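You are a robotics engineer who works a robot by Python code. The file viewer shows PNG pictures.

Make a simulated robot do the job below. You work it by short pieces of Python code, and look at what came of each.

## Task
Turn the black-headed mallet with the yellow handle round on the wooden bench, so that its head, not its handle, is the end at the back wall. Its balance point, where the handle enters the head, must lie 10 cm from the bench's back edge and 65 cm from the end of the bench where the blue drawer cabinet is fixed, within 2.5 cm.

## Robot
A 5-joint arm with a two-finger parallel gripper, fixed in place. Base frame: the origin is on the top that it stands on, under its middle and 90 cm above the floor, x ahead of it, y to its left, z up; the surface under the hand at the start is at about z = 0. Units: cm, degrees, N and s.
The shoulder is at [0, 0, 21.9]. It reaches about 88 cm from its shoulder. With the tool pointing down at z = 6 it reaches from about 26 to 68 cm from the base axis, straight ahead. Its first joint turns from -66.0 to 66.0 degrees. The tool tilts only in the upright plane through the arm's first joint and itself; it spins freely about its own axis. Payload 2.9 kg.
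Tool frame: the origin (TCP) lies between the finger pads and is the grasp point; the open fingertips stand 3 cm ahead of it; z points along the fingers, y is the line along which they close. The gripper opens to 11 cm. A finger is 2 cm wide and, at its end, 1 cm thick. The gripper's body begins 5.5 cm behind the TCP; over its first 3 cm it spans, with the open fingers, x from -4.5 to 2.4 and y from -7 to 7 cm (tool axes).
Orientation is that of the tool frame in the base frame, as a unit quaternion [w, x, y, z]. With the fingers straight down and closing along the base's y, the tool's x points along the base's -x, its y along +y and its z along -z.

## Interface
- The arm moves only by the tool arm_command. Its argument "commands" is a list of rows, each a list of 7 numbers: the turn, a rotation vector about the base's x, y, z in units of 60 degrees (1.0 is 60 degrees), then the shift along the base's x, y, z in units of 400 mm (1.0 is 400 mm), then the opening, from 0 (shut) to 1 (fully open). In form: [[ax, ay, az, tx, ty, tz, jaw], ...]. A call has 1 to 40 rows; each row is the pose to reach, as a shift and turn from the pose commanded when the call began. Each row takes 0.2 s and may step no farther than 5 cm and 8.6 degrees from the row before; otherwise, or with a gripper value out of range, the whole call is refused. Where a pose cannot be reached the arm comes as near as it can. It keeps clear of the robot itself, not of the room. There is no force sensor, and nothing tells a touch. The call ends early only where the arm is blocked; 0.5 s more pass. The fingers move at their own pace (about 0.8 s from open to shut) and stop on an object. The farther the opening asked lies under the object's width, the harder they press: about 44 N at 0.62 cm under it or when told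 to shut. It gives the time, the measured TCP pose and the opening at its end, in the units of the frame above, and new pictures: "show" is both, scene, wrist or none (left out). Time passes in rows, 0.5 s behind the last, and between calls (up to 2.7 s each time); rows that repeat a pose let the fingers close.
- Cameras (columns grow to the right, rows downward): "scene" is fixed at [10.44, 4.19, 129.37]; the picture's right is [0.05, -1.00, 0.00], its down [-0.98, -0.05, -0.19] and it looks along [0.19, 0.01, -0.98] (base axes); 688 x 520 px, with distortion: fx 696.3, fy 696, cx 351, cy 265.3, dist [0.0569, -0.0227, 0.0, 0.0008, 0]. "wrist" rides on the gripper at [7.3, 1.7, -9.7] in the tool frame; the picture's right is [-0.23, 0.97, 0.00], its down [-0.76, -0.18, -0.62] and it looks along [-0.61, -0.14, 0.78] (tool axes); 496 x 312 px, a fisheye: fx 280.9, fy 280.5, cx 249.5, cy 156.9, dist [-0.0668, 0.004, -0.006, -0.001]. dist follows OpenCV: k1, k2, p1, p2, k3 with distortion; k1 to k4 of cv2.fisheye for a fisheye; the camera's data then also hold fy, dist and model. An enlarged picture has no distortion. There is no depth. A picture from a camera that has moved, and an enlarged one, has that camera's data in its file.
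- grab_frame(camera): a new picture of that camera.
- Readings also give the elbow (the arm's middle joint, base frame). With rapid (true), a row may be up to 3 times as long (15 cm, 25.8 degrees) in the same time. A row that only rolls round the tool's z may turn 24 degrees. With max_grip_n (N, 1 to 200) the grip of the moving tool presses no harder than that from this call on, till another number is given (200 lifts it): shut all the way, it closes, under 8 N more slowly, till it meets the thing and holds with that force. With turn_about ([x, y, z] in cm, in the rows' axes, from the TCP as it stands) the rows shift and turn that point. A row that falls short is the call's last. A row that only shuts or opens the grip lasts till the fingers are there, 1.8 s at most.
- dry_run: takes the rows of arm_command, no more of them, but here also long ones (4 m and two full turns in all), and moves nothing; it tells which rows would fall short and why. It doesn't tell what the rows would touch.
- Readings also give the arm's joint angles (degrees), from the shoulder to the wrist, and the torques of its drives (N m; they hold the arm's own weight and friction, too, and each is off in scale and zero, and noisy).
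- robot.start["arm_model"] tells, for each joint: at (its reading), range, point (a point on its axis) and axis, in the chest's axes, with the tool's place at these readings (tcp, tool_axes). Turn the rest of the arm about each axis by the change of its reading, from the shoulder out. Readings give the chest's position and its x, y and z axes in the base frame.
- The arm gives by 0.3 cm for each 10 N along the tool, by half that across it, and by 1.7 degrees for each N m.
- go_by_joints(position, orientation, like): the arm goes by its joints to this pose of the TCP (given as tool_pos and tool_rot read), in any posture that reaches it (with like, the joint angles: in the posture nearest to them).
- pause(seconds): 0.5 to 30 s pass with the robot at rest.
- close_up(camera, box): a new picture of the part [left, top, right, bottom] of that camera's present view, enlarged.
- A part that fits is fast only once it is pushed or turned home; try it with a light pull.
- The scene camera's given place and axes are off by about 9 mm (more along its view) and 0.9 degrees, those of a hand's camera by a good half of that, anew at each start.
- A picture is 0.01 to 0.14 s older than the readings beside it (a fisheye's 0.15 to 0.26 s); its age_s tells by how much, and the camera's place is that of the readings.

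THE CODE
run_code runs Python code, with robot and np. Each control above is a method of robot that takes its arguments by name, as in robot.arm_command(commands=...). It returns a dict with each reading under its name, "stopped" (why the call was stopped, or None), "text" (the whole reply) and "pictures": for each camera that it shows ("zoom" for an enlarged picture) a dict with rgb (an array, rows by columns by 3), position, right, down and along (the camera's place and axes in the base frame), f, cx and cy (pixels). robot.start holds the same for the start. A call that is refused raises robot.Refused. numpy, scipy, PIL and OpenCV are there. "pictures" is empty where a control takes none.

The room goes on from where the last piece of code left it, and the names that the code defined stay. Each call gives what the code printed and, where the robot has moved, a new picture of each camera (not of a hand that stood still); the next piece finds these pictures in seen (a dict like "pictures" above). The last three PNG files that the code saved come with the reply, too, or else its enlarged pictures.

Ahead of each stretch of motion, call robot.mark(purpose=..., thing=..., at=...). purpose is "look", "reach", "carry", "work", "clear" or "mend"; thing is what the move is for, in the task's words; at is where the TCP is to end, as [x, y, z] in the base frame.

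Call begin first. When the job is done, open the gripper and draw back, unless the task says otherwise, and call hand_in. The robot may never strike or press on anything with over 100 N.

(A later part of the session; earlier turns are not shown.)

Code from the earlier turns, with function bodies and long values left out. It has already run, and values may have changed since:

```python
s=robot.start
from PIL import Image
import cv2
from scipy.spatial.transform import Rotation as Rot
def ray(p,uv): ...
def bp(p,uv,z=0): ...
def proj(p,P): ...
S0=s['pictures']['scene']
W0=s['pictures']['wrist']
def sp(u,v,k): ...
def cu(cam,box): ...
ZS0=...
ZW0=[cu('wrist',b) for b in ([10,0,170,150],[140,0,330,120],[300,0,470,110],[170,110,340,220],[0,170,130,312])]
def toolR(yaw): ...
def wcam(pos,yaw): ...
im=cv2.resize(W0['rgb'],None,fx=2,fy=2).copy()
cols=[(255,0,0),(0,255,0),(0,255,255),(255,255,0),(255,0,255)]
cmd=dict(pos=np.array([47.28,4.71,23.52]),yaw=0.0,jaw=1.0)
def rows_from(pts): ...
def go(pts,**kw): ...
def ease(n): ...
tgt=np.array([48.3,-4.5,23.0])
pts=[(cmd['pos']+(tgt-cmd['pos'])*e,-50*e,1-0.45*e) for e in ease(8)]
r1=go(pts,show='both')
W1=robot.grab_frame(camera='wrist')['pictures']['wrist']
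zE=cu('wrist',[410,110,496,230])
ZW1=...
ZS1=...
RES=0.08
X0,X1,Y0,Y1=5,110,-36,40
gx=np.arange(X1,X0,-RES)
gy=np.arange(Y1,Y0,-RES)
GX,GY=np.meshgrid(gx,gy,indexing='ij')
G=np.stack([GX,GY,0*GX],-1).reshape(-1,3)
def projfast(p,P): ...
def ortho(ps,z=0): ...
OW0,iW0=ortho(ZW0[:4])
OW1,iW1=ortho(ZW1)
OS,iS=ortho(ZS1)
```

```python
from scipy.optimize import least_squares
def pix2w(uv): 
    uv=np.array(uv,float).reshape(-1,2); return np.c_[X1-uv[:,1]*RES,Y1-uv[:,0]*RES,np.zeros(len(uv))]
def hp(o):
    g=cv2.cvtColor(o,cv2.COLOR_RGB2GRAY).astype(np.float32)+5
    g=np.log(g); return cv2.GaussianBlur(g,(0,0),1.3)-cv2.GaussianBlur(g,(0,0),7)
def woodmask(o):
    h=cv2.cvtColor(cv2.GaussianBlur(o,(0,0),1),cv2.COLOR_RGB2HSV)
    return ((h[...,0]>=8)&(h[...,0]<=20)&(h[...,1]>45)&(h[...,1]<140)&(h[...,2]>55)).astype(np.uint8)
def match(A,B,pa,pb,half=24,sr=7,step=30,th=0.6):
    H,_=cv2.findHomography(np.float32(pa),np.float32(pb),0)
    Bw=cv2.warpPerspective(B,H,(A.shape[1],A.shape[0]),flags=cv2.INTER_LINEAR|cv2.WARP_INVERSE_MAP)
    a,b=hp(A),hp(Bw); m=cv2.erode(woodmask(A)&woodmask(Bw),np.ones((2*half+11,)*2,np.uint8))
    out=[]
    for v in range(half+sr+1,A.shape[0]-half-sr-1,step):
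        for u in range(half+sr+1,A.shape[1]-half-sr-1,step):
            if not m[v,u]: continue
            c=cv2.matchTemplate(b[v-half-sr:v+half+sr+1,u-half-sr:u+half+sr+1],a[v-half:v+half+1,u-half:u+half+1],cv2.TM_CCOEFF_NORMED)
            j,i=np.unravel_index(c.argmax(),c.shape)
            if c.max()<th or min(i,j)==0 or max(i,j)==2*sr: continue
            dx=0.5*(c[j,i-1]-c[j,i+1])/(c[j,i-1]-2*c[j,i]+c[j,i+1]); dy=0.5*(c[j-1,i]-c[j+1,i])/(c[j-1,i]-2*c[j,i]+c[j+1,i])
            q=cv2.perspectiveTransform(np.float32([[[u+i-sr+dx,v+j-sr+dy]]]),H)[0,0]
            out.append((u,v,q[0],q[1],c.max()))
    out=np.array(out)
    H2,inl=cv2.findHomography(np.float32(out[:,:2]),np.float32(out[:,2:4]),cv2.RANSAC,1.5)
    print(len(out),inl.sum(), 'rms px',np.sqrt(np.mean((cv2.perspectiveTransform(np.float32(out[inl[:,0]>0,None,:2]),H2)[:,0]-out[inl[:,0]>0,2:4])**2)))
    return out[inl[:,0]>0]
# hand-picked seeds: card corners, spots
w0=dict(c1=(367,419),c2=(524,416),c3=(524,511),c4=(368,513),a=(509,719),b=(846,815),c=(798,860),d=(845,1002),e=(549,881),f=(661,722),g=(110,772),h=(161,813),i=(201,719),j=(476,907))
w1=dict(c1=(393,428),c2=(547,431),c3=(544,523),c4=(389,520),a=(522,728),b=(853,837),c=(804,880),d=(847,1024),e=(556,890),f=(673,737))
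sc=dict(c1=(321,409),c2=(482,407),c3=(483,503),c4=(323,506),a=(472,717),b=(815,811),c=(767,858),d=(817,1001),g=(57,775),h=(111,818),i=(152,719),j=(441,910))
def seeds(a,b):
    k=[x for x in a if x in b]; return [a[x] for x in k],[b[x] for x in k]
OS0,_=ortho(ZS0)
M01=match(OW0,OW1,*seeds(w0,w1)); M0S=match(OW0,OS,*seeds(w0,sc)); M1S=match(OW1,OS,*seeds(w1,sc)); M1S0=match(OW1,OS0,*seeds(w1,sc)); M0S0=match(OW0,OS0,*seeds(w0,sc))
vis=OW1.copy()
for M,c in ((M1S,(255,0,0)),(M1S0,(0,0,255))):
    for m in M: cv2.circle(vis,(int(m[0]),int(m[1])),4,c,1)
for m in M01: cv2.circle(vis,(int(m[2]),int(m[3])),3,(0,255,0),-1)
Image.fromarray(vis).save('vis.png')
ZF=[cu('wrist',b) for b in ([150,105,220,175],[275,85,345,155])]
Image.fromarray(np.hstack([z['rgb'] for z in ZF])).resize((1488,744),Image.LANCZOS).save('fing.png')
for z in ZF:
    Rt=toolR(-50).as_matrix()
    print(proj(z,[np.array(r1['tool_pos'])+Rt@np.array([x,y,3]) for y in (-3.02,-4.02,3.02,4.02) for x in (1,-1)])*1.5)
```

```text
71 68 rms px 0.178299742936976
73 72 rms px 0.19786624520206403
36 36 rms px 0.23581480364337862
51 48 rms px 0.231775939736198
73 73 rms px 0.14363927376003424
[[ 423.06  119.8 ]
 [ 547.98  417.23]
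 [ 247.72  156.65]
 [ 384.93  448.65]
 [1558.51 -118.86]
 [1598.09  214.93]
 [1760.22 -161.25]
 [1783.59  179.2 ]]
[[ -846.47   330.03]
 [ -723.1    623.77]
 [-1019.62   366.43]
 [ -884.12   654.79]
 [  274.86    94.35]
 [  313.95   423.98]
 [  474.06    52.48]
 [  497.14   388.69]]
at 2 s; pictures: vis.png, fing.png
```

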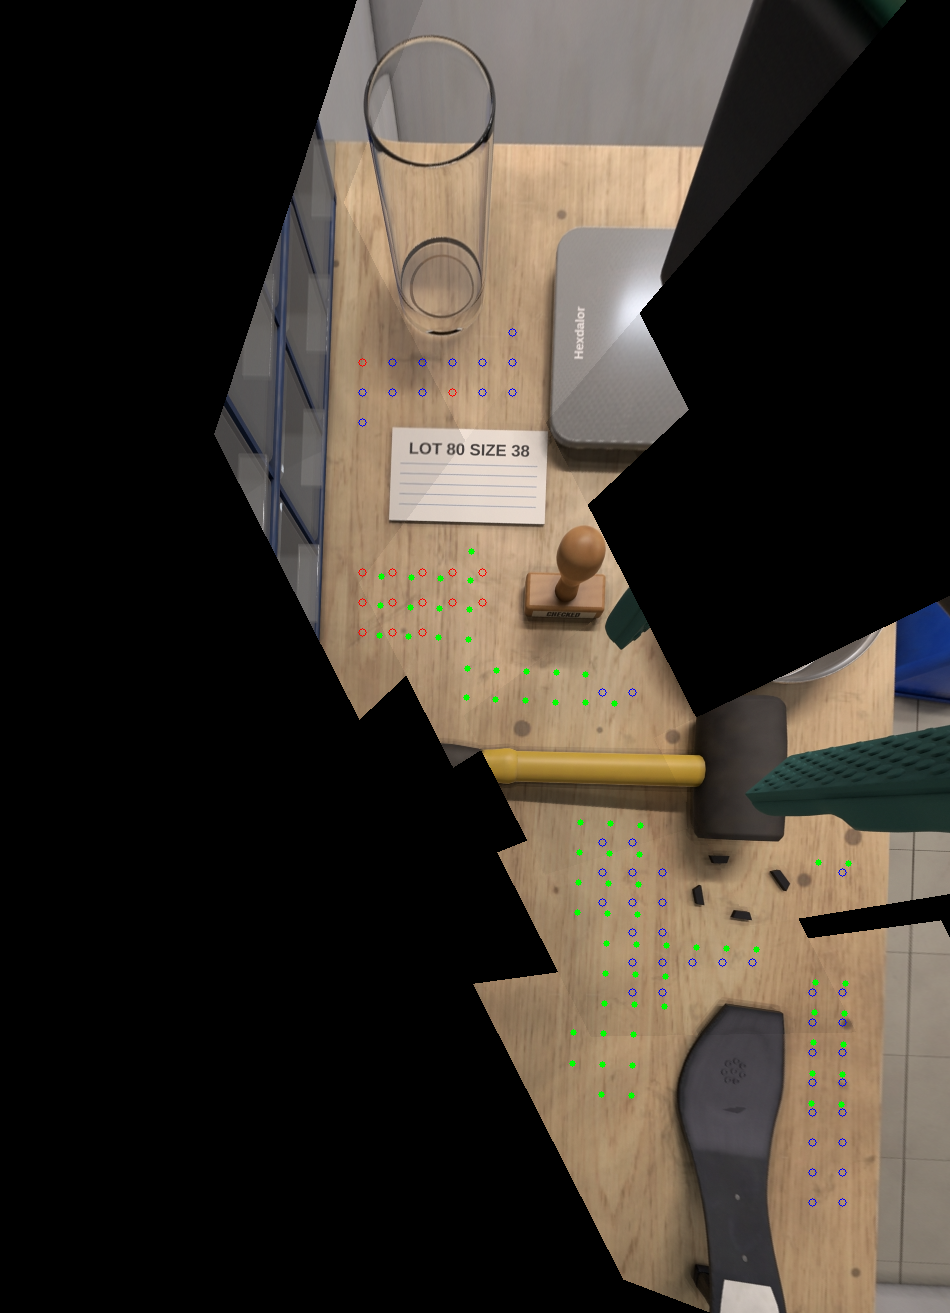

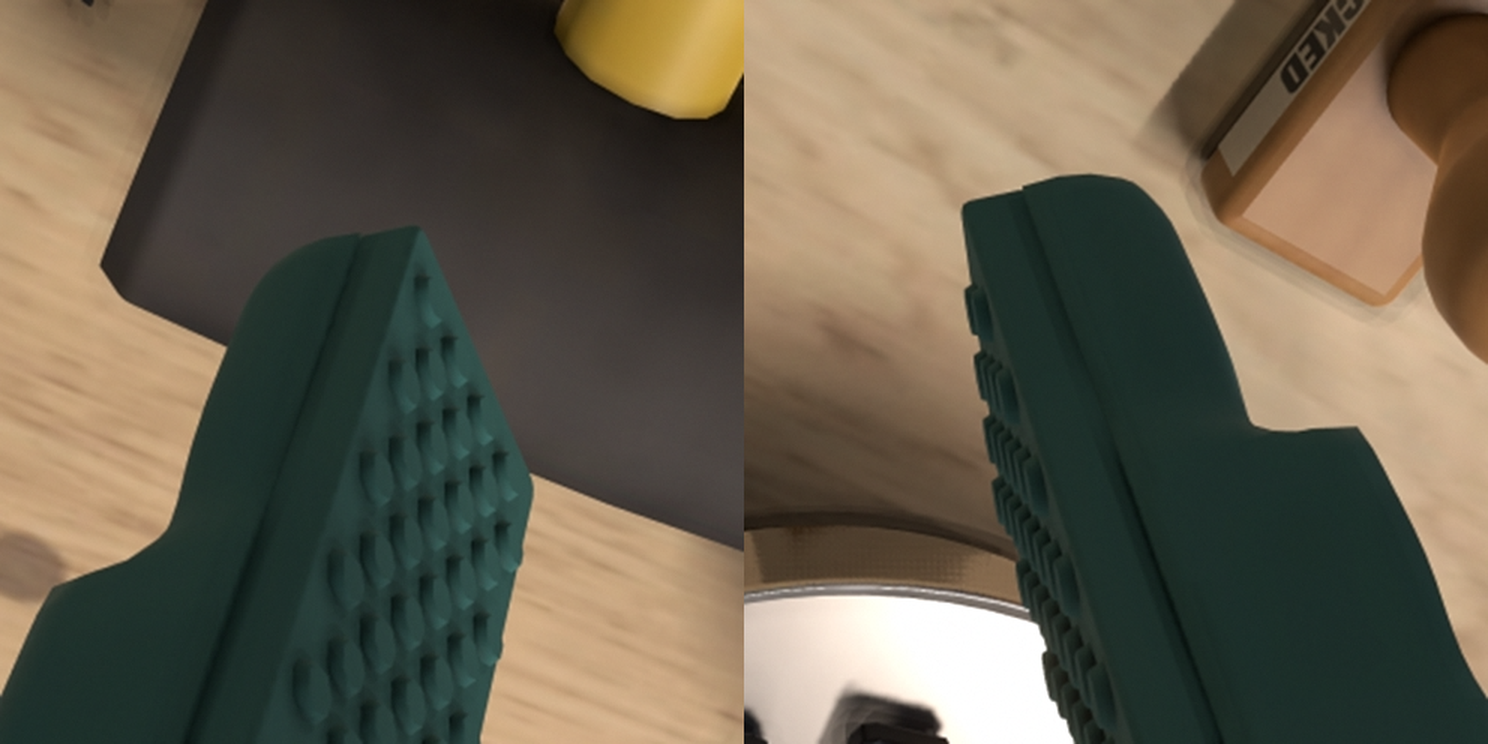

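```python
def camR(p): return np.stack([p['right'],p['down'],p['along']],1)
def qR(q): return Rot.from_quat([q[1],q[2],q[3],q[0]]).as_matrix()
views={'W0':dict(p=W0['position'],R=camR(W0),tp=np.array(s['tool_pos']),tR=qR(s['tool_rot'])),
       'W1':dict(p=W1['position'],R=camR(W1),tp=np.array(r1['tool_pos']),tR=qR(r1['tool_rot'])),
       'S':dict(p=S0['position'],R=camR(S0))}
for k in ('W0','W1'):
    v=views[k]; print(k,v['tR'].T@(v['p']-v['tp']),Rot.from_matrix(v['tR'].T@v['R']).as_rotvec(degrees=True))
def dirs(k,P):  # camera-frame rays from points back-projected with the given pose
    v=views[k]; d=(P-v['p'])@v['R']; return d/np.linalg.norm(d,axis=1,keepdims=True)
pairs=[(a,b,dirs(a,pix2w(M[:,:2])),dirs(b,pix2w(M[:,2:4]))) for a,b,M in (('W0','W1',M01),('W0','S',M0S),('W0','S',M0S0),('W1','S',M1S),('W1','S',M1S0))]
fobs=[(ray(ZF[0],sp(418,226,1.5))[0]@camR(ZF[0]),1,-1),(ray(ZF[0],sp(533,484,1.5))[0]@camR(ZF[0]),-1,-1),(ray(ZF[1],sp(219,204,1.5))[0]@camR(ZF[1]),1,1)]
ptc0=np.array([7.3,1.7,-9.7])
Rtc0=views['W0']['tR'].T@views['W0']['R']
rv=lambda x: Rot.from_rotvec(x,degrees=True).as_matrix()
def poses(x):
    out={}; wk=[k for k in views if k!='S']
    for i,k in enumerate(wk):
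        v=views[k]; n=x[15+6*i:21+6*i]
        tR=v['R']@Rtc0.T   # tool axes that the camera's data imply
        Rt=rv(n[3:])@tR
        tp=v['p']-tR@ptc0
        tp=0.5*(tp+v['tp'])+n[:3]
        out[k]=(tp+Rt@(ptc0+x[0:3]),Rt@rv(x[3:6])@Rtc0)
    out['S']=(views['S']['p']+x[6:9],rv(x[9:12])@views['S']['R'])
    return out
def hit(po,d,z=0):
    r=np.atleast_2d(d)@po[1].T; return po[0]+r*((z-po[0][2])/r[:,2])[:,None]
def res(x,useF=True,extra=None):
    po=poses(x); r=[]
    for a,b,da,db in pairs:
        r.append(((hit(po[a],da,x[12])-hit(po[b],db,x[12]))[:,:2]/0.05).ravel())
    if useF:
        for d,sx,sy in fobs:
            P=np.array([sx*(0.85+x[13]),sy*3.05,3+x[14]])-(ptc0+x[:3]); dd=rv(x[3:6])@Rtc0@d
            r.append(np.cross(P,dd)/0.06)
    r+= [x[0:3]/0.35,x[3:6]/0.4,x[6:9]/np.array([0.6,0.6,1.2]),x[9:12]/0.6,[x[12]/0.1,x[13]/0.15,x[14]/0.1]]
    for i in range(len(views)-1):
        n=x[15+6*i:21+6*i]; r+=[n[:3]/0.1,n[3:]/0.2]
    if extra is not None: r.append(extra(x,po))
    return np.concatenate(r)
def fix(p,k,po):
    q=dict(p); q.update(position=po[k][0],right=po[k][1][:,0],down=po[k][1][:,1],along=po[k][1][:,2]); return q
def report(x):
    po=poses(x)
    print('mount',x[:6],'scene',x[6:12],'z',x[12:15],'noise',x[15:])
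    print(' end',bp(fix(zE,'W1',po),[sp(140,681,2),sp(350,546,2),sp(595,390,2)],x[12])[:,:2].ravel())
    print(' back W0',hit(po['W0'],dirs('W0',pix2w([[89,690],[89,870]])),x[12])[:,:2].ravel(),' back S',hit(po['S'],dirs('S',pix2w([[35,700],[38,950],[43,1140]])),x[12])[:,:2].ravel())
    print(' front S',hit(po['S'],dirs('S',pix2w([[844,260],[852,750],[857,1080]])),x[12])[:,:2].ravel())
    print(' base',bp(fix(S0,'S',po),sp(728,930,2),1)[0],' card',hit(po['S'],dirs('S',pix2w([sc[c] for c in ('c1','c2','c3','c4')])),0.1)[:,:2].ravel())
for useF in (False,True):
    sol=least_squares(res,np.zeros(27),args=(useF,))
    print('cost',sol.cost,len(sol.fun)); report(sol.x)
    print('sd',np.sqrt(np.diag(np.linalg.inv(sol.jac.T@sol.jac)))[:15])
```

```text
W0 [ 7.14  1.72 -9.61] [-27.39 -34.44  98.7 ]
W1 [ 7.36  1.77 -9.77] [-27.59 -34.52  98.75]
cost 74.50424808379279 621
mount [ 0.93 -0.09 -0.55 -0.66  0.33 -0.4 ] scene [ 0.4  -0.78 -1.71 -0.42  0.45 -1.59] z [-0.03 -0.    0.  ] noise [-0.01 -0.07 -0.03  0.08 -0.01 -1.06  0.    0.09  0.08  0.1  -0.03  1.18]
 end [ 99.3  -13.84  99.34  -5.22  99.45   3.04]
 back W0 [54.32 33.81 39.54 34.05]  back S [53.52 33.74 33.9  34.08 18.95 34.13]
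 front S [ 86.45 -30.85  47.96 -30.49  21.93 -30.22]
 base [-1.34  0.04  1.  ]  card [75.69 10.62 75.54 -2.02 68.03 -1.9  68.1  10.68]
sd [0.16 0.16 0.23 0.14 0.14 0.33 0.3  0.29 0.86 0.1  0.1  0.33 0.1  0.15 0.1 ]
cost 77.7138285761352 630
mount [ 0.76  0.21 -0.61 -0.69  0.32 -0.47] scene [ 0.55 -0.66 -1.39 -0.41  0.44 -1.5 ] z [-0.05  0.1  -0.01] noise [ 0.05 -0.18 -0.02  0.05 -0.   -1.05 -0.07  0.2   0.09  0.1   0.    1.19]
 end [ 99.74 -13.62  99.77  -4.99  99.87   3.3 ]
 back W0 [54.57 34.09 39.75 34.3 ]  back S [53.77 34.01 34.09 34.33 19.1  34.35]
 front S [ 86.89 -30.7   48.28 -30.4   22.18 -30.16]
 base [-1.19  0.14  1.  ]  card [76.03 10.87 75.9  -1.81 68.36 -1.7  68.41 10.91]
sd [0.09 0.06 0.14 0.13 0.14 0.29 0.27 0.28 0.59 0.1  0.1  0.3  0.1  0.04 0.09]
at 2 s; pictures: none, as the robot has not moved
```

```python
g=robot.grab_frame(camera='wrist'); print(g['text']); Wn=g['pictures']['wrist']
print(Wn['age_s'],W1['age_s'],zE['age_s'],ZW1[0]['age_s'],r1['pictures']['wrist']['age_s'],Wn['position'],W1['position'])
def shift(a,b,box):
    l,t,r,bt=box
    A=cv2.cvtColor(a,cv2.COLOR_RGB2GRAY)[t:bt,l:r].astype(np.float32);B=cv2.cvtColor(b,cv2.COLOR_RGB2GRAY)[t:bt,l:r].astype(np.float32)
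    return cv2.phaseCorrelate(A,B,cv2.createHanningWindow(A.shape[::-1],cv2.CV_32F))
print(shift(W1['rgb'],Wn['rgb'],(370,20,470,130)),shift(r1['pictures']['wrist']['rgb'],Wn['rgb'],(370,20,470,130)))
zE2=cu('wrist',[410,110,496,230]); print(shift(zE['rgb'],zE2['rgb'],(0,0,496,300)))
z=cu('wrist',[370,20,490,140]); print(shift(ZW1[4]['rgb'],z['rgb'],(0,0,496,496)))
```

```text
taken
0.252 0.252 0.252 0.252 0.252 [45.04  2.32 32.7 ] [45.04  2.32 32.7 ]
((0.046072980344078474, -0.0009316884560703897), 0.9760290563901265) ((0.020970489734516207, -0.021550951304284638), 0.975199286699295)
((-0.003784649031842946, 0.002865954364182244), 0.9450168774414063)
((-0.011985308607563638, 0.006777840551876579), 0.94923301171875)
at 2 s; pictures: 038_zoom.png, 039_zoom.png
```

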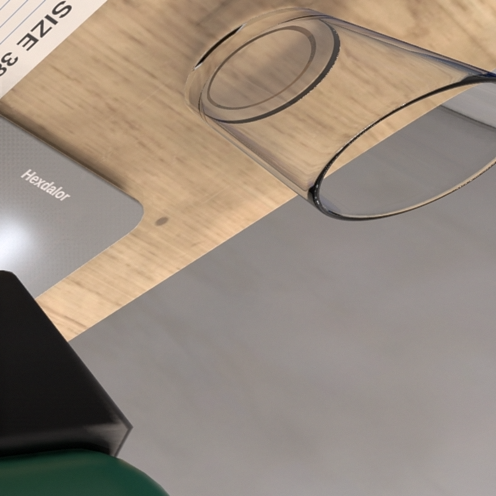

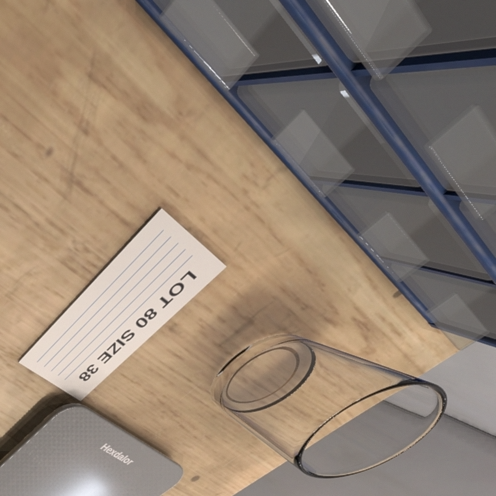

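```python
r2=robot.pause(seconds=0.5); print(r2['text'])
W2=robot.grab_frame(camera='wrist')['pictures']['wrist']
print(W2['age_s'],W2['position'],shift(W1['rgb'],W2['rgb'],(370,20,470,130)))
ZW2=[cu('wrist',b) for b in ([0,20,110,130],[90,0,210,120],[190,0,310,120],[290,0,410,120],[370,20,490,140],[120,100,240,220],[410,110,496,230])]
OW2,_=ortho(ZW2); Image.fromarray(OW2).save('ow2.png')
Image.fromarray(ZW2[-1]['rgb']).resize((992,992),Image.LANCZOS).save('end2.png')
```

```text
clock: 2.6
tool_pos: [48.4, -4.44, 22.9]
tool_rot: [0.0, 0.422, 0.907, 0.0]
width: 6.04
joint angles: [5.3, 22.5, 0.0, 88.0, 0.0, 69.5, 44.6]
joint torques: [0.07, -11.85, -0.1, -5.11, 0.0, 0.0, 0.01]
elbow: [15.51, -1.53, 52.21]
chest position: [-0.04, 0.07, 21.93]
chest axes: [[1.0, 0.0, 0.0], [0.0, 1.0, 0.0], [0.0, 0.0, 1.0]]
0.227 [45.04  2.32 32.69] ((3.5046053619106488, -8.058154485260246), 0.7158118276596069)
at 3 s; pictures: scene, wrist, ow2.png, end2.png
```

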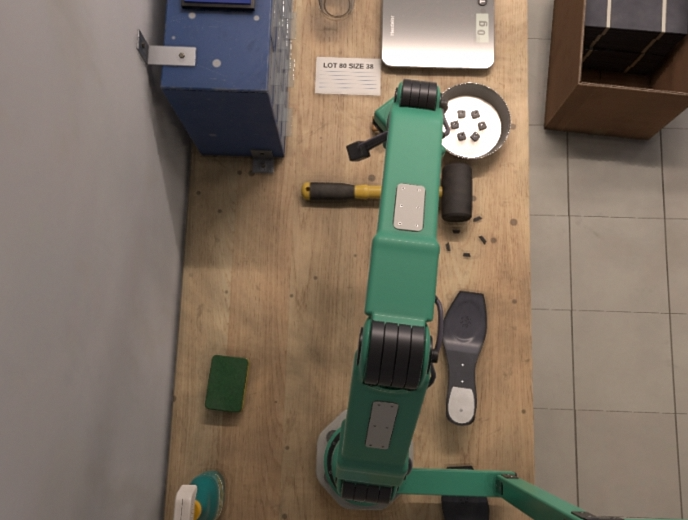

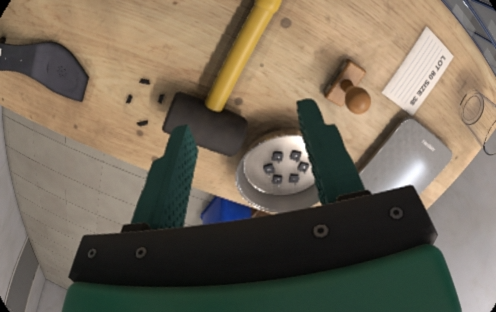

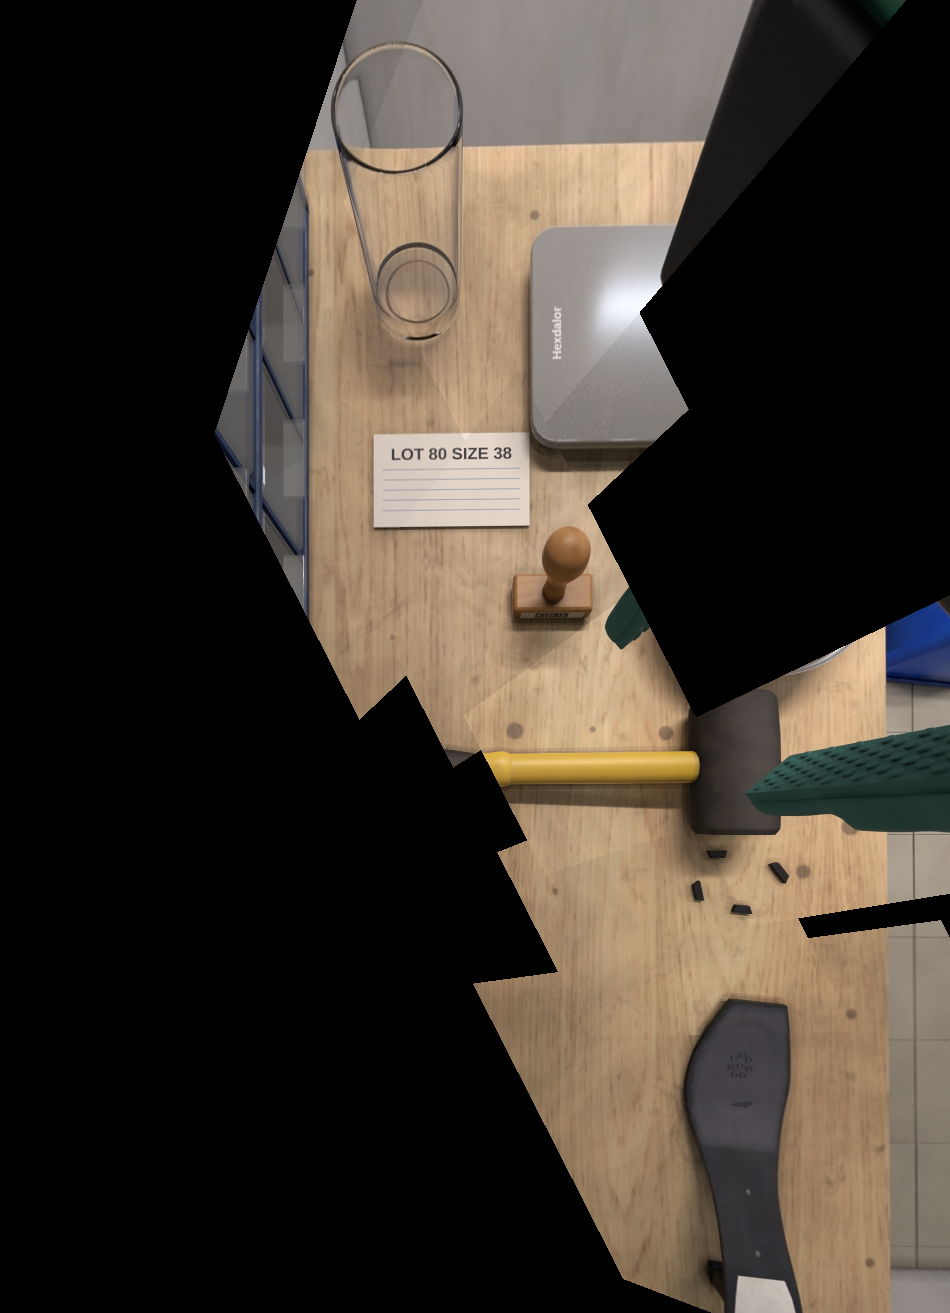

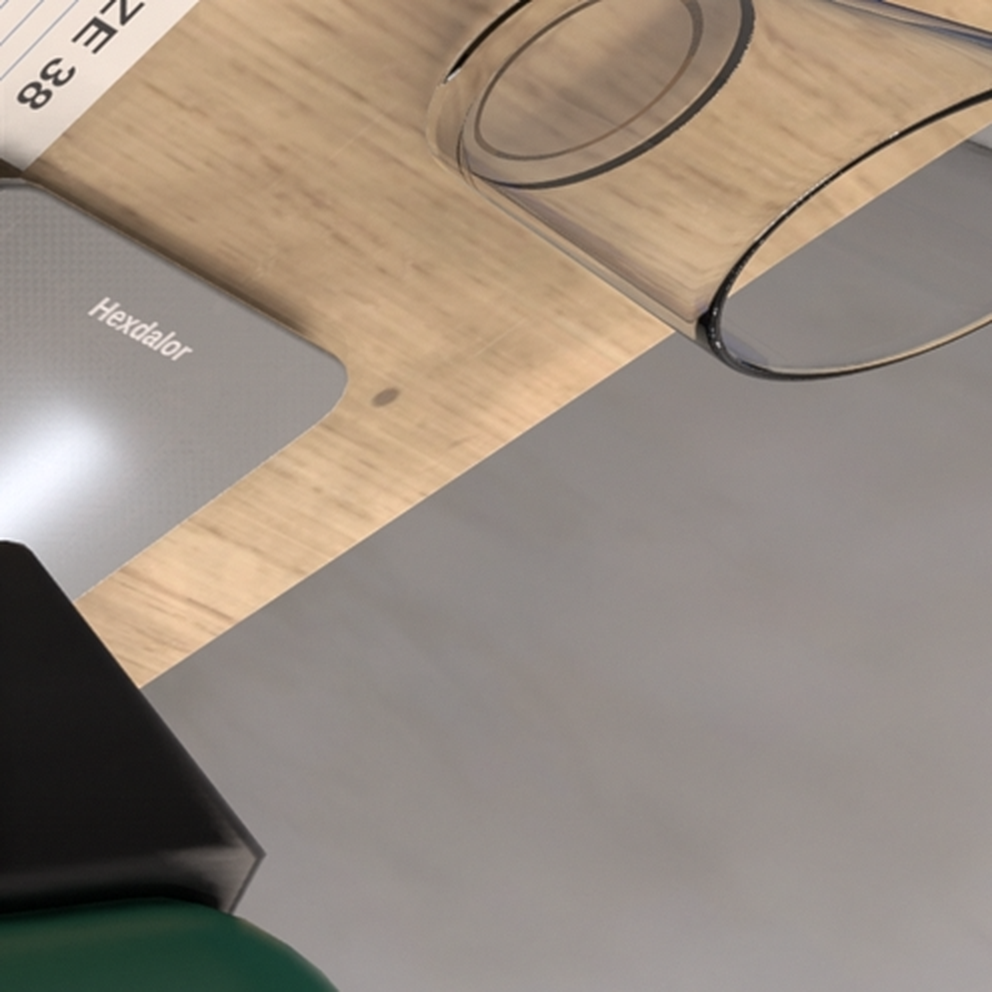

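```python
w2=dict(c1=(374,435),c2=(529,433),c3=(529,525),c4=(374,527),a=(514,731),c=(803,871),d=(851,1014),e=(555,891),f=(665,733))
views['W1']=dict(p=W2['position'],R=camR(W2),tp=np.array(r2['tool_pos']),tR=qR(r2['tool_rot']))
M01=match(OW0,OW2,*seeds(w0,w2)); M1S=match(OW2,OS,*seeds(w2,sc)); M1S0=match(OW2,OS0,*seeds(w2,sc))
pairs=[(a,b,dirs(a,pix2w(M[:,:2])),dirs(b,pix2w(M[:,2:4]))) for a,b,M in (('W0','W1',M01),('W0','S',M0S),('W0','S',M0S0),('W1','S',M1S),('W1','S',M1S0))]
def report(x):
    po=poses(x)
    print('mount',x[:6],'scene',x[6:12],'z',x[12:15],'noise',x[15:])
    print(' end',bp(fix(ZW2[-1],'W1',po),[sp(143,686,2),sp(400,515,2),sp(668,336,2),sp(980,131,2)],x[12])[:,:2].ravel())
    print(' back W0',hit(po['W0'],dirs('W0',pix2w([[89,690],[89,870]])),x[12])[:,:2].ravel(),' back S',hit(po['S'],dirs('S',pix2w([[35,700],[38,950],[43,1140]])),x[12])[:,:2].ravel())
    print(' front S',hit(po['S'],dirs('S',pix2w([[844,260],[852,750],[857,1080]])),x[12])[:,:2].ravel())
    print(' base',bp(fix(S0,'S',po),sp(728,930,2),1)[0],' card',hit(po['S'],dirs('S',pix2w([sc[c] for c in ('c1','c2','c3','c4')])),0.1)[:,:2].ravel())
for useF in (False,True):
    sol=least_squares(res,np.zeros(27),args=(useF,))
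    print('cost',sol.cost,len(sol.fun)); report(sol.x)
    print('sd',np.sqrt(np.diag(np.linalg.inv(sol.jac.T@sol.jac)))[:15])
xs=sol.x; po=poses(xs)
def tri(obs):
    A=np.zeros((3,3));b=np.zeros(3)
    for o,d in obs:
        M=np.eye(3)-np.outer(d,d);A+=M;b+=M@o
    P=np.linalg.solve(A,b); return P,[np.linalg.norm(np.cross(P-o,d)) for o,d in obs]
def ob(k,uv): return po[k][0],po[k][1]@dirs(k,pix2w(uv))[0]
print('hole',tri([ob('W0',(358,752)),ob('S',(319,752))]))
zm=cu('scene',[400,150,500,230]); zw=cu('wrist',[150,50,270,170])
Image.fromarray(zm['rgb']).save('zm.png'); Image.fromarray(zw['rgb']).resize((992,992),Image.LANCZOS).save('zw.png')
zb=cu('scene',[150,200,230,260]); Image.fromarray(zb['rgb']).save('zb.png')
```

```text
70 68 rms px 0.21731707791654328
29 29 rms px 0.34273939359940475
45 44 rms px 0.2157839416527331
cost 45.446096717843936 599
mount [ 0.64  0.27 -0.51 -0.66  0.32 -0.08] scene [ 0.71 -0.98 -1.74 -0.37  0.46 -0.86] z [-0.03  0.   -0.  ] noise [-0.03 -0.01 -0.    0.09  0.02 -0.02  0.01  0.04  0.04  0.08 -0.02  0.03]
 end [ 99.75 -15.33  99.72  -4.79  99.67   3.99  99.76  12.12]
 back W0 [54.21 34.26 39.44 34.31]  back S [53.41 34.18 33.79 34.27 18.84 34.13]
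 front S [ 87.12 -29.95  48.66 -30.09  22.64 -30.15]
 base [-1.   -0.21  1.  ]  card [75.86 11.35 75.87 -1.29 68.36 -1.26 68.28 11.31]
sd [0.16 0.16 0.23 0.14 0.14 0.33 0.29 0.29 0.86 0.1  0.1  0.33 0.1  0.15 0.1 ]
cost 45.714700409661305 608
mount [ 0.66  0.26 -0.5  -0.67  0.32 -0.03] scene [ 0.71 -0.96 -1.79 -0.37  0.46 -0.9 ] z [-0.03  0.08 -0.  ] noise [-0.03 -0.   -0.    0.09  0.02 -0.01  0.01  0.03  0.04  0.07 -0.02  0.04]
 end [ 99.69 -15.37  99.68  -4.83  99.63   3.95  99.72  12.07]
 back W0 [54.21 34.24 39.44 34.3 ]  back S [53.42 34.16 33.8  34.27 18.86 34.14]
 front S [ 87.06 -29.98  48.61 -30.08  22.6  -30.12]
 base [-1.01 -0.17  1.  ]  card [75.84 11.32 75.83 -1.32 68.32 -1.28 68.25 11.29]
sd [0.08 0.06 0.14 0.13 0.14 0.29 0.26 0.28 0.59 0.1  0.1  0.3  0.1  0.04 0.09]
hole (array([49.13, 12.06, -0.32]), [np.float64(0.11796125193504797), np.float64(0.11806924815602812)])
at 3 s; pictures: zm.png, zw.png, zb.png
```

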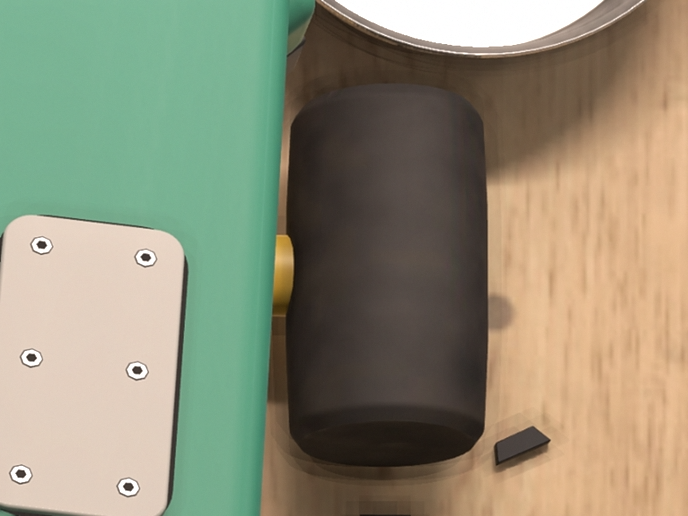

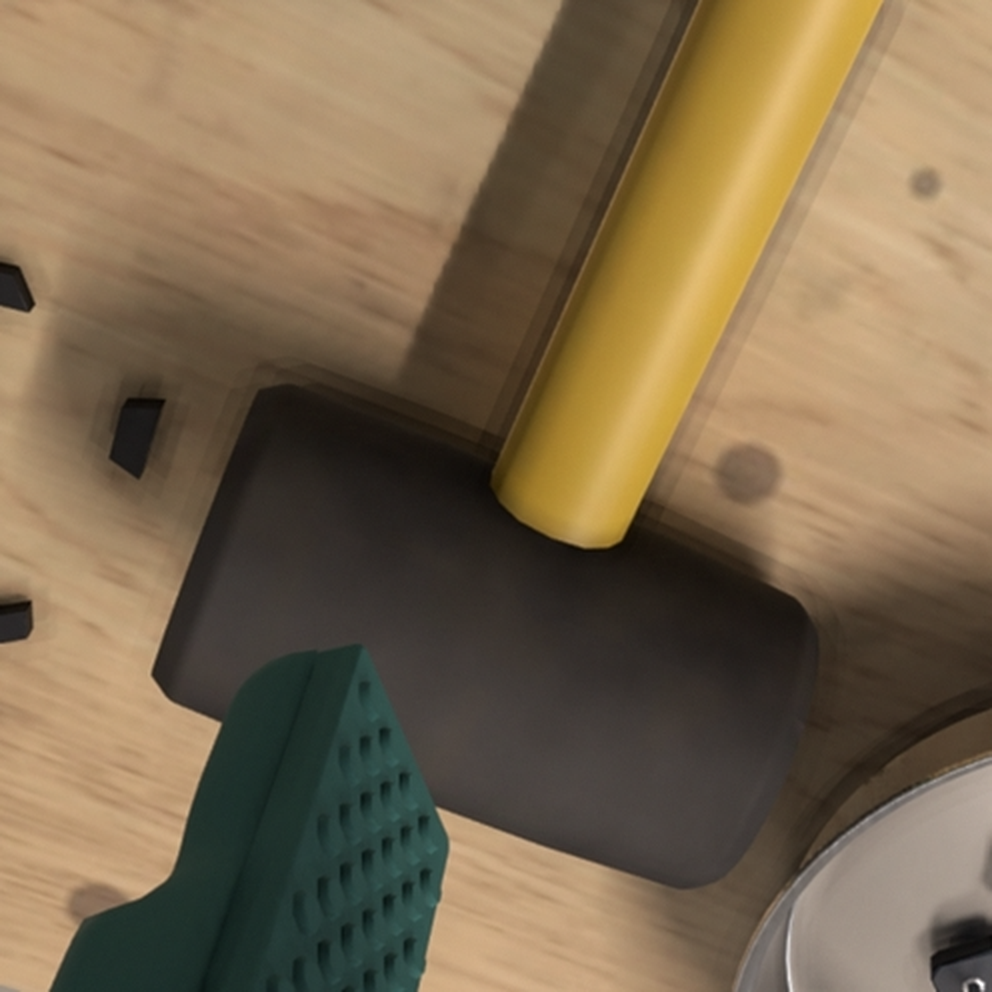

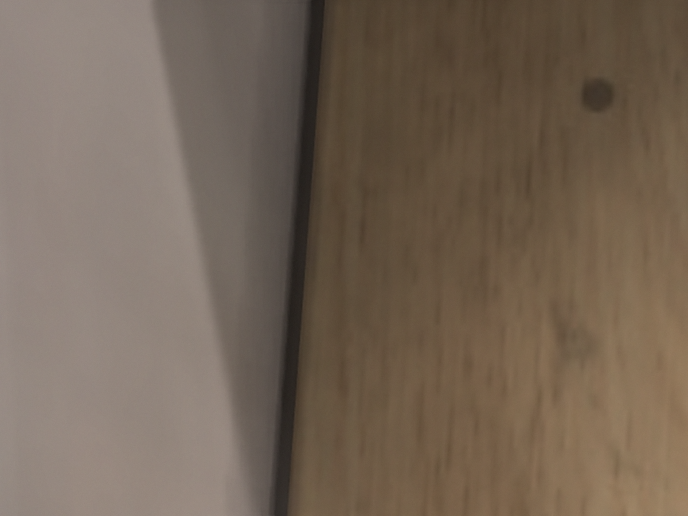

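```python
zmF=fix(zm,'S',po); zwF=fix(zw,'W1',po); zbF=fix(zb,'S',po)
print('back',bp(zbF,[[323,5],[288,510]]))
print('neck tri',tri([(zmF['position'],ray(zmF,[287,276])[0]),(zwF['position'],ray(zwF,sp(558,510,2))[0]),ob('W0',(696,747))]))
for z in (2.5,2.9):
    print(z,'head',bp(zmF,[[286,276],[488,280],[388,84],[388,440]],z)[:,:2].ravel(),'handle sides S',bp(zmF,[[280,236],[280,316]],z)[:,:2].ravel())
    print('   wrist',bp(zwF,[sp(491,484,2),sp(626,535,2),sp(699,0,2),sp(882,0,2)],z)[:,:2].ravel())
for z in (1.2,): print('end',hit(po['S'],dirs('S',pix2w([[304,757],[432,753]])),z),hit(po['W0'],dirs('W0',pix2w([[344,758],[473,755]])),z))
print('sponge',bp(fix(S0,'S',po),[sp(428,711,2),sp(496,716,2)],3),'bracket',hit(po['S'],dirs('S',pix2w([[183,717],[233,716]]))))
print('bowl rim',bp(fix(S0,'S',po),[sp(940,319,2),sp(862,240,2)],6))
G_=np.array([49.0,-11.3,3.6]); P_=np.array([34.8,22.2,3.6])
print(robot.dry_run(commands=[[float(x) for x in r] for r in rows_from([(G_+[0,0,8],-90,.55),(G_,-90,.55),(G_+[0,0,10],-90,.55),((46,0,14),-30,.55),((41,12,14),30,.55),(P_+[0,0,8],90,.55),(P_,90,.55)])])['text'])
```

```text
back [[45.91 34.44  0.  ]
 [34.61 34.35  0.  ]]
neck tri (array([ 48.32, -12.98,   3.09]), [np.float64(0.12987156914166628), np.float64(0.12884518471553968), np.float64(0.15438985667958605)])
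2.5 head [ 48.36 -13.04  48.44 -18.87  54.25 -15.95  43.59 -16.01] handle sides S [ 49.55 -12.85  47.16 -12.88]
   wrist [ 47.27 -13.2   49.6  -13.07  47.14  -4.88  49.44  -3.72]
2.9 head [ 48.24 -12.99  48.33 -18.8   54.12 -15.89  43.49 -15.95] handle sides S [ 49.43 -12.8   47.05 -12.83]
   wrist [ 47.24 -12.99  49.54 -12.86  47.11  -4.78  49.37  -3.63]
end [[48.29 13.01  1.2 ]
 [48.47  3.04  1.2 ]] [[48.23 13.04  1.2 ]
 [48.43  2.93  1.2 ]]
sponge [[16.98 26.97  3.  ]
 [16.73 20.95  3.  ]] bracket [[51.91 22.56 -0.  ]
 [51.94 18.63 -0.  ]]
bowl rim [[ 53.83 -17.75   6.  ]
 [ 61.19 -10.54   6.  ]]
every row is in reach
at 3 s; pictures: scene, wrist
```

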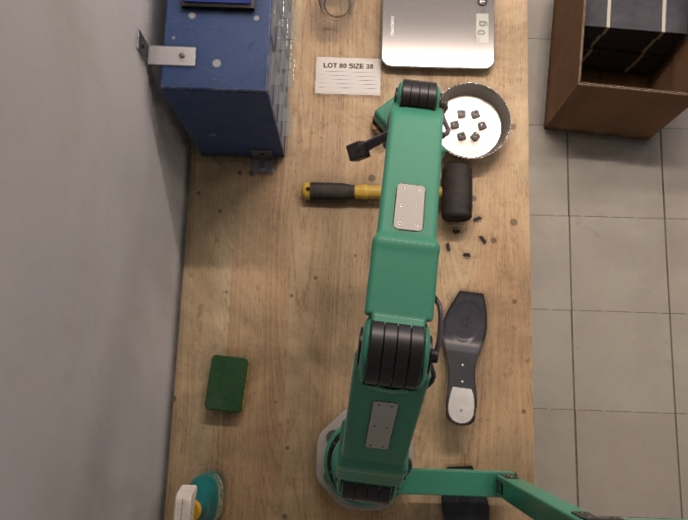

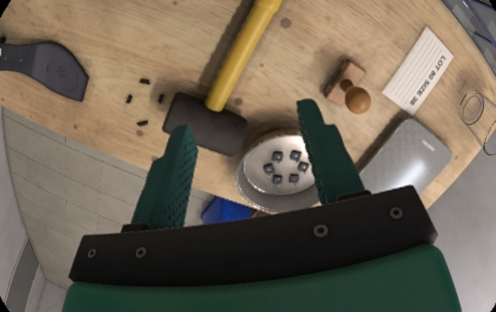

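```python
def sm(t): 
    t=np.clip(t,0,1); return t*t*(3-2*t)
p0=cmd['pos'].copy(); Gp=np.array([48.32,-11.1,3.75]); n=13
pts=[]
for i in range(1,n+1):
    t=i/n; a=sm(t/0.62); b=sm(t)
    pts.append((np.array([p0[0]+(Gp[0]-p0[0])*a,p0[1]+(Gp[1]-p0[1])*a,p0[2]+(Gp[2]-p0[2])*b]),-50-40*a,0.55))
for p in pts: print(p)
robot.mark(purpose='reach',thing='black-headed mallet with the yellow handle',at=Gp.tolist())
r3=go(pts,show='both')
```

```text
(array([48.3 , -4.78, 22.68]), np.float64(-51.69440181405194), 0.55)
(array([48.3 , -5.52, 21.77]), np.float64(-56.16646142607182), 0.55)
(array([48.31, -6.56, 20.4 ]), np.float64(-62.49946009085569), 0.55)
(array([48.31, -7.76, 18.65]), np.float64(-69.77667906319962), 0.55)
(array([48.31, -8.97, 16.65]), np.float64(-77.08139959789966), 0.55)
(array([ 48.32, -10.03,  14.48]), np.float64(-83.49690294975188), 0.55)
(array([ 48.32, -10.79,  12.27]), np.float64(-88.10647037355236), 0.55)
(array([ 48.32, -11.1 ,  10.1 ]), np.float64(-89.99338312409711), 0.55)
(array([ 48.32, -11.1 ,   8.1 ]), np.float64(-90.0), 0.55)
(array([ 48.32, -11.1 ,   6.35]), np.float64(-90.0), 0.55)
(array([ 48.32, -11.1 ,   4.98]), np.float64(-90.0), 0.55)
(array([ 48.32, -11.1 ,   4.07]), np.float64(-90.0), 0.55)
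(array([ 48.32, -11.1 ,   3.75]), np.float64(-90.0), 0.55)
clock: 5.4
tool_pos: [48.57, -11.06, 8.77]
tool_rot: [0.0, 0.707, 0.707, -0.002]
width: 6.04
joint angles: [12.8, 34.9, 0.0, 94.5, 0.0, 50.7, 77.2]
joint torques: [1.38, -11.43, -0.29, -2.38, 0.03, 0.22, 0.12]
elbow: [21.29, -4.85, 48.0]
joints allow a turn about the tool's z of: [90.0, -250.0]
chest position: [-0.04, 0.07, 21.93]
chest axes: [[1.0, 0.0, 0.0], [0.0, 1.0, 0.0], [0.0, 0.0, 1.0]]
stopped in row 12: the arm was blocked; the commanded pose is now the measured one
at 5 s; pictures: scene, wrist
```

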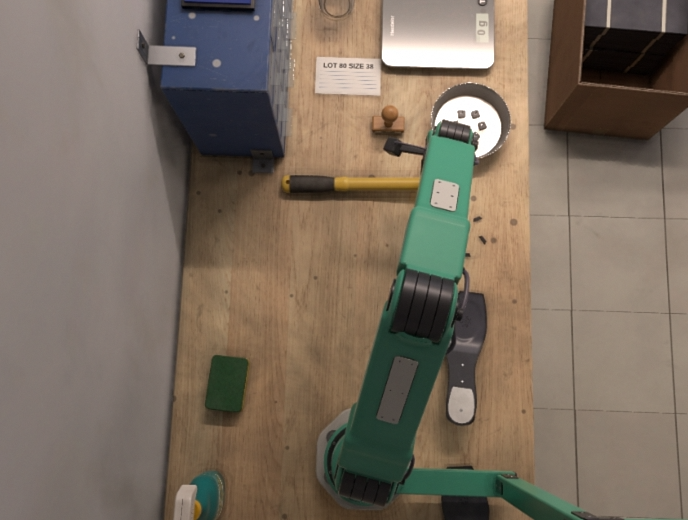

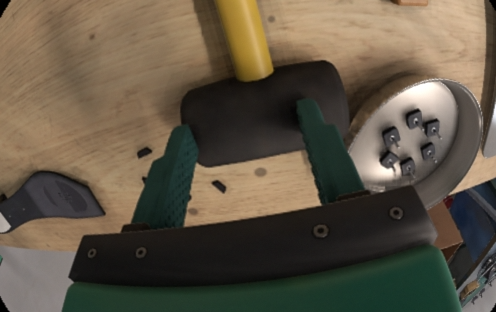

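```python
r4=robot.pause(seconds=0.5); print(r4['text'])
cmd.update(pos=np.array(r3['tool_pos']),yaw=-90.0)
def fixS(p):
    q=dict(p); R=rv(xs[9:12])@camR(p); q.update(position=p['position']+xs[6:9],right=R[:,0],down=R[:,1],along=R[:,2]); return q
def fixW(p):
    tR=camR(p)@Rtc0.T; R=tR@rv(xs[3:6])@Rtc0
    q=dict(p); q.update(position=p['position']+tR@xs[0:3],right=R[:,0],down=R[:,1],along=R[:,2]); return q
za=fixS(cu('scene',[270,120,450,255])); zb_=fixS(cu('scene',[400,70,560,280])); zc=fixW(cu('wrist',[160,0,370,190]))
Image.fromarray(za['rgb']).save('za.png');Image.fromarray(zb_['rgb']).save('zb.png');Image.fromarray(zc['rgb']).resize((992,992),Image.LANCZOS).save('zc.png')
```

```text
clock: 5.9
tool_pos: [48.56, -11.07, 8.82]
tool_rot: [0.002, 0.708, 0.706, 0.002]
width: 6.04
joint angles: [12.8, 34.7, 0.0, 94.9, 0.0, 50.2, 77.3]
joint torques: [0.52, -12.04, -0.27, -3.47, 0.01, -0.21, 0.01]
elbow: [21.35, -4.86, 48.1]
chest position: [-0.04, 0.07, 21.93]
chest axes: [[1.0, 0.0, 0.0], [0.0, 1.0, 0.0], [0.0, 0.0, 1.0]]
at 6 s; pictures: scene, wrist, za.png, zb.png, zc.png
```

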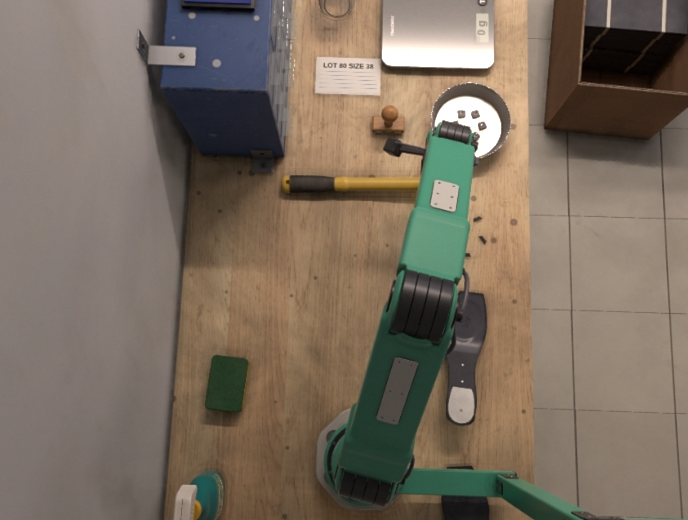

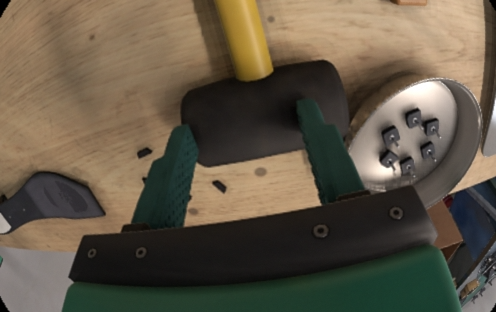

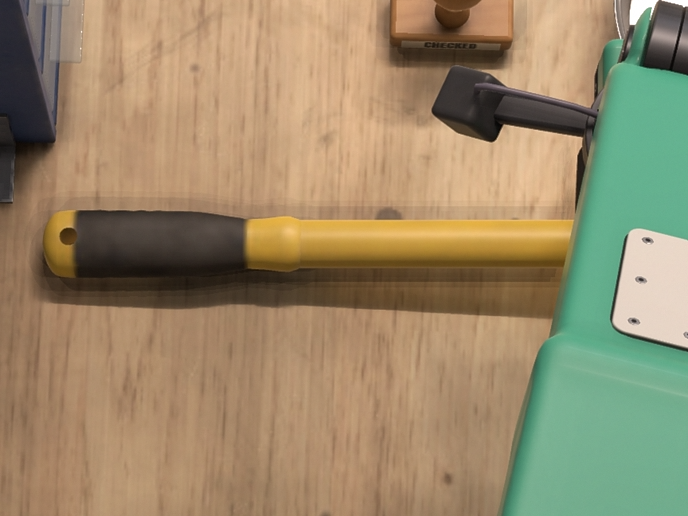

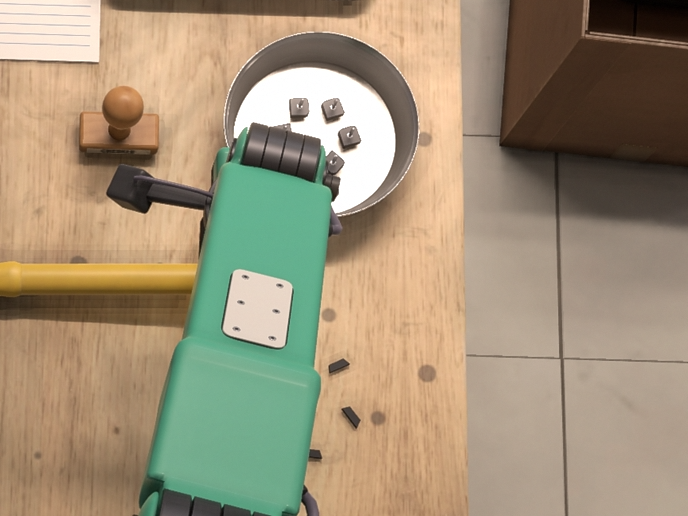

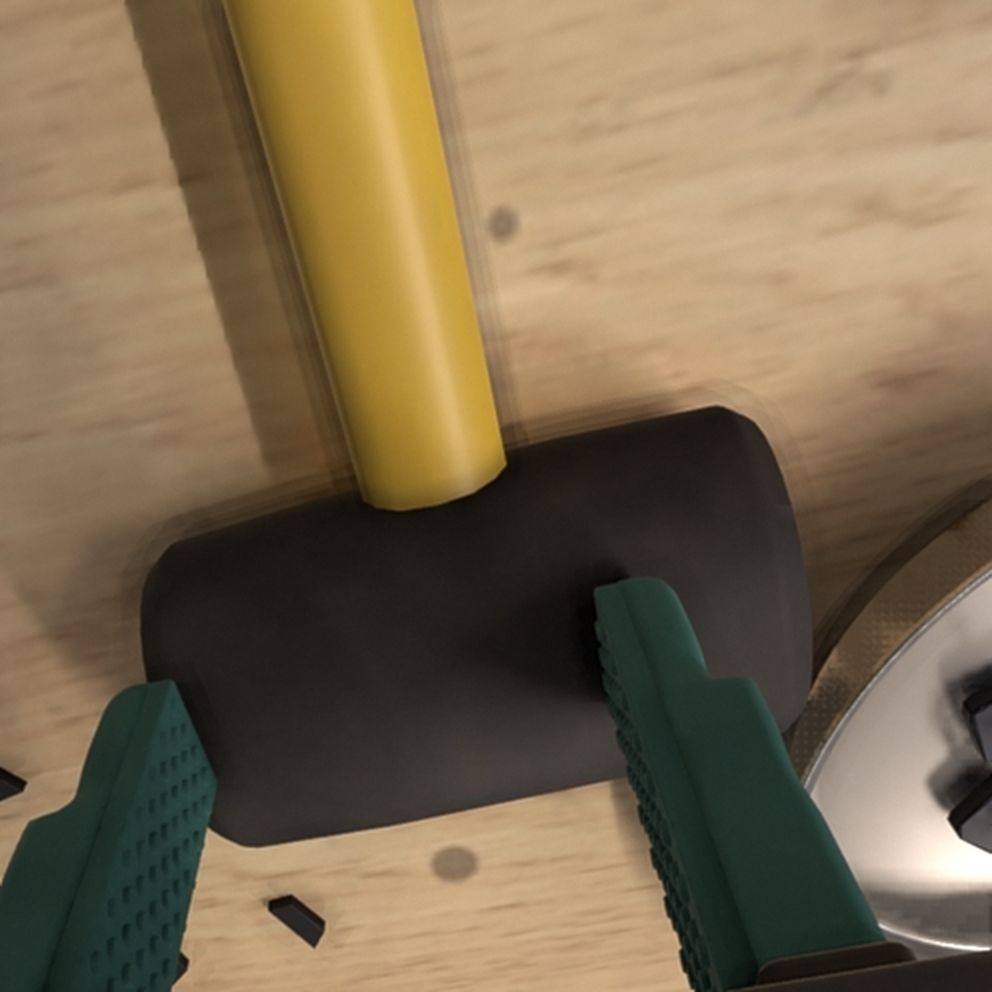

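```python
print('S end',bp(za,[[43,244],[246,243]],1.2), 'S shaft',bp(za,[[560,220],[560,267]],2.6))
for z in (2.9,):
    print('W neck sides',bp(zc,[sp(364,501,2),sp(506,464,2)],z),'far',bp(zc,[sp(224,0,2),sp(414,0,2)],2.5))
print('spot check',bp(zc,[sp(503,222,2),sp(454,863,2)],0),' earlier',bp(zwF,[sp(925,183,2),sp(95,903,2)],0))
zr=fixW(cu('wrist',[330,60,496,220])); zl=fixW(cu('wrist',[90,100,250,240]))
Image.fromarray(np.hstack([zl['rgb'],zr['rgb']])).save('zlr.png')
```

```text
S end [[49.43 16.86  1.2 ]
 [49.83  6.88  1.2 ]] S shaft [[51.11 -8.44  2.6 ]
 [48.73 -8.48  2.6 ]]
W neck sides [[48.74 -9.33  2.9 ]
 [51.01 -9.27  2.9 ]] far [[48.65 -2.87  2.5 ]
 [50.93 -3.41  2.5 ]]
spot check [[ 51.7   -6.52   0.  ]
 [ 48.18 -19.57   0.  ]]  earlier [[ 51.74  -6.42   0.  ]
 [ 43.73 -26.88   0.  ]]
at 6 s; pictures: zlr.png
```

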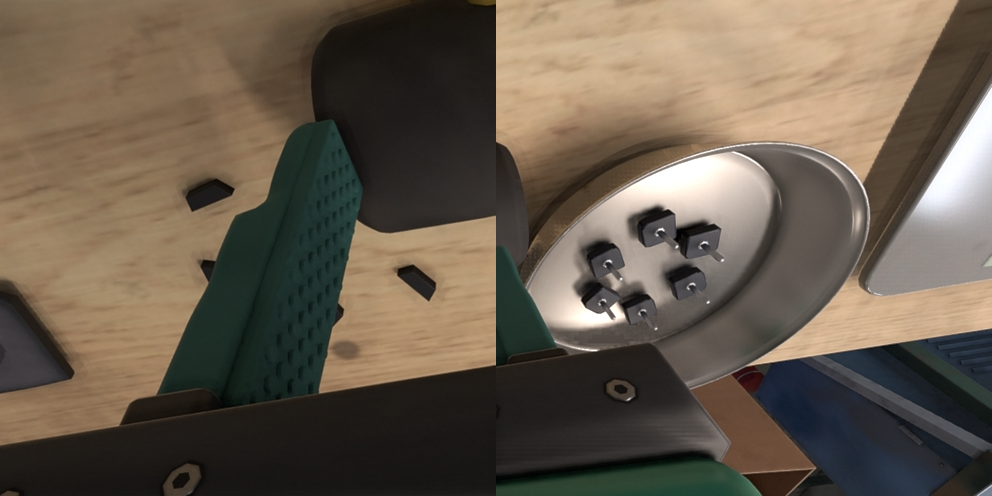

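```python
Gp=np.array([49.86,-7.35,3.75]); p0=cmd['pos'].copy()
prof=[(0.0,9.5),(0.2,10.0),(0.55,10.1),(0.87,9.7),(1,8.8),(1,7.6),(1,6.4),(1,5.3),(1,4.4),(1,3.9),(1,3.75)]
pts=[(np.array([p0[0]+(Gp[0]-p0[0])*a,p0[1]+(Gp[1]-p0[1])*a,z]),-90+0.6*a,0.55) for a,z in prof]
robot.mark(purpose='mend',thing='black-headed mallet with the yellow handle',at=Gp.tolist())
r5=go(pts,show='both')
zc=fixW(cu('wrist',[160,40,370,230]))
Image.fromarray(zc['rgb']).resize((992,992),Image.LANCZOS).save('zc.png')
```

```text
clock: 8.7
tool_pos: [50.1, -7.43, 3.68]
tool_rot: [0.004, 0.704, 0.71, 0.002]
width: 6.04
joint angles: [8.4, 40.7, 0.0, 94.4, 0.0, 44.5, 81.2]
joint torques: [-0.15, -13.46, -0.26, -3.86, 0.05, -0.13, 0.09]
elbow: [24.13, -3.45, 45.86]
joints allow a turn about the tool's z of: [90.0, -250.0]
chest position: [-0.04, 0.07, 21.93]
chest axes: [[1.0, 0.0, 0.0], [0.0, 1.0, 0.0], [0.0, 0.0, 1.0]]
at 9 s; pictures: scene, wrist, zc.png
```

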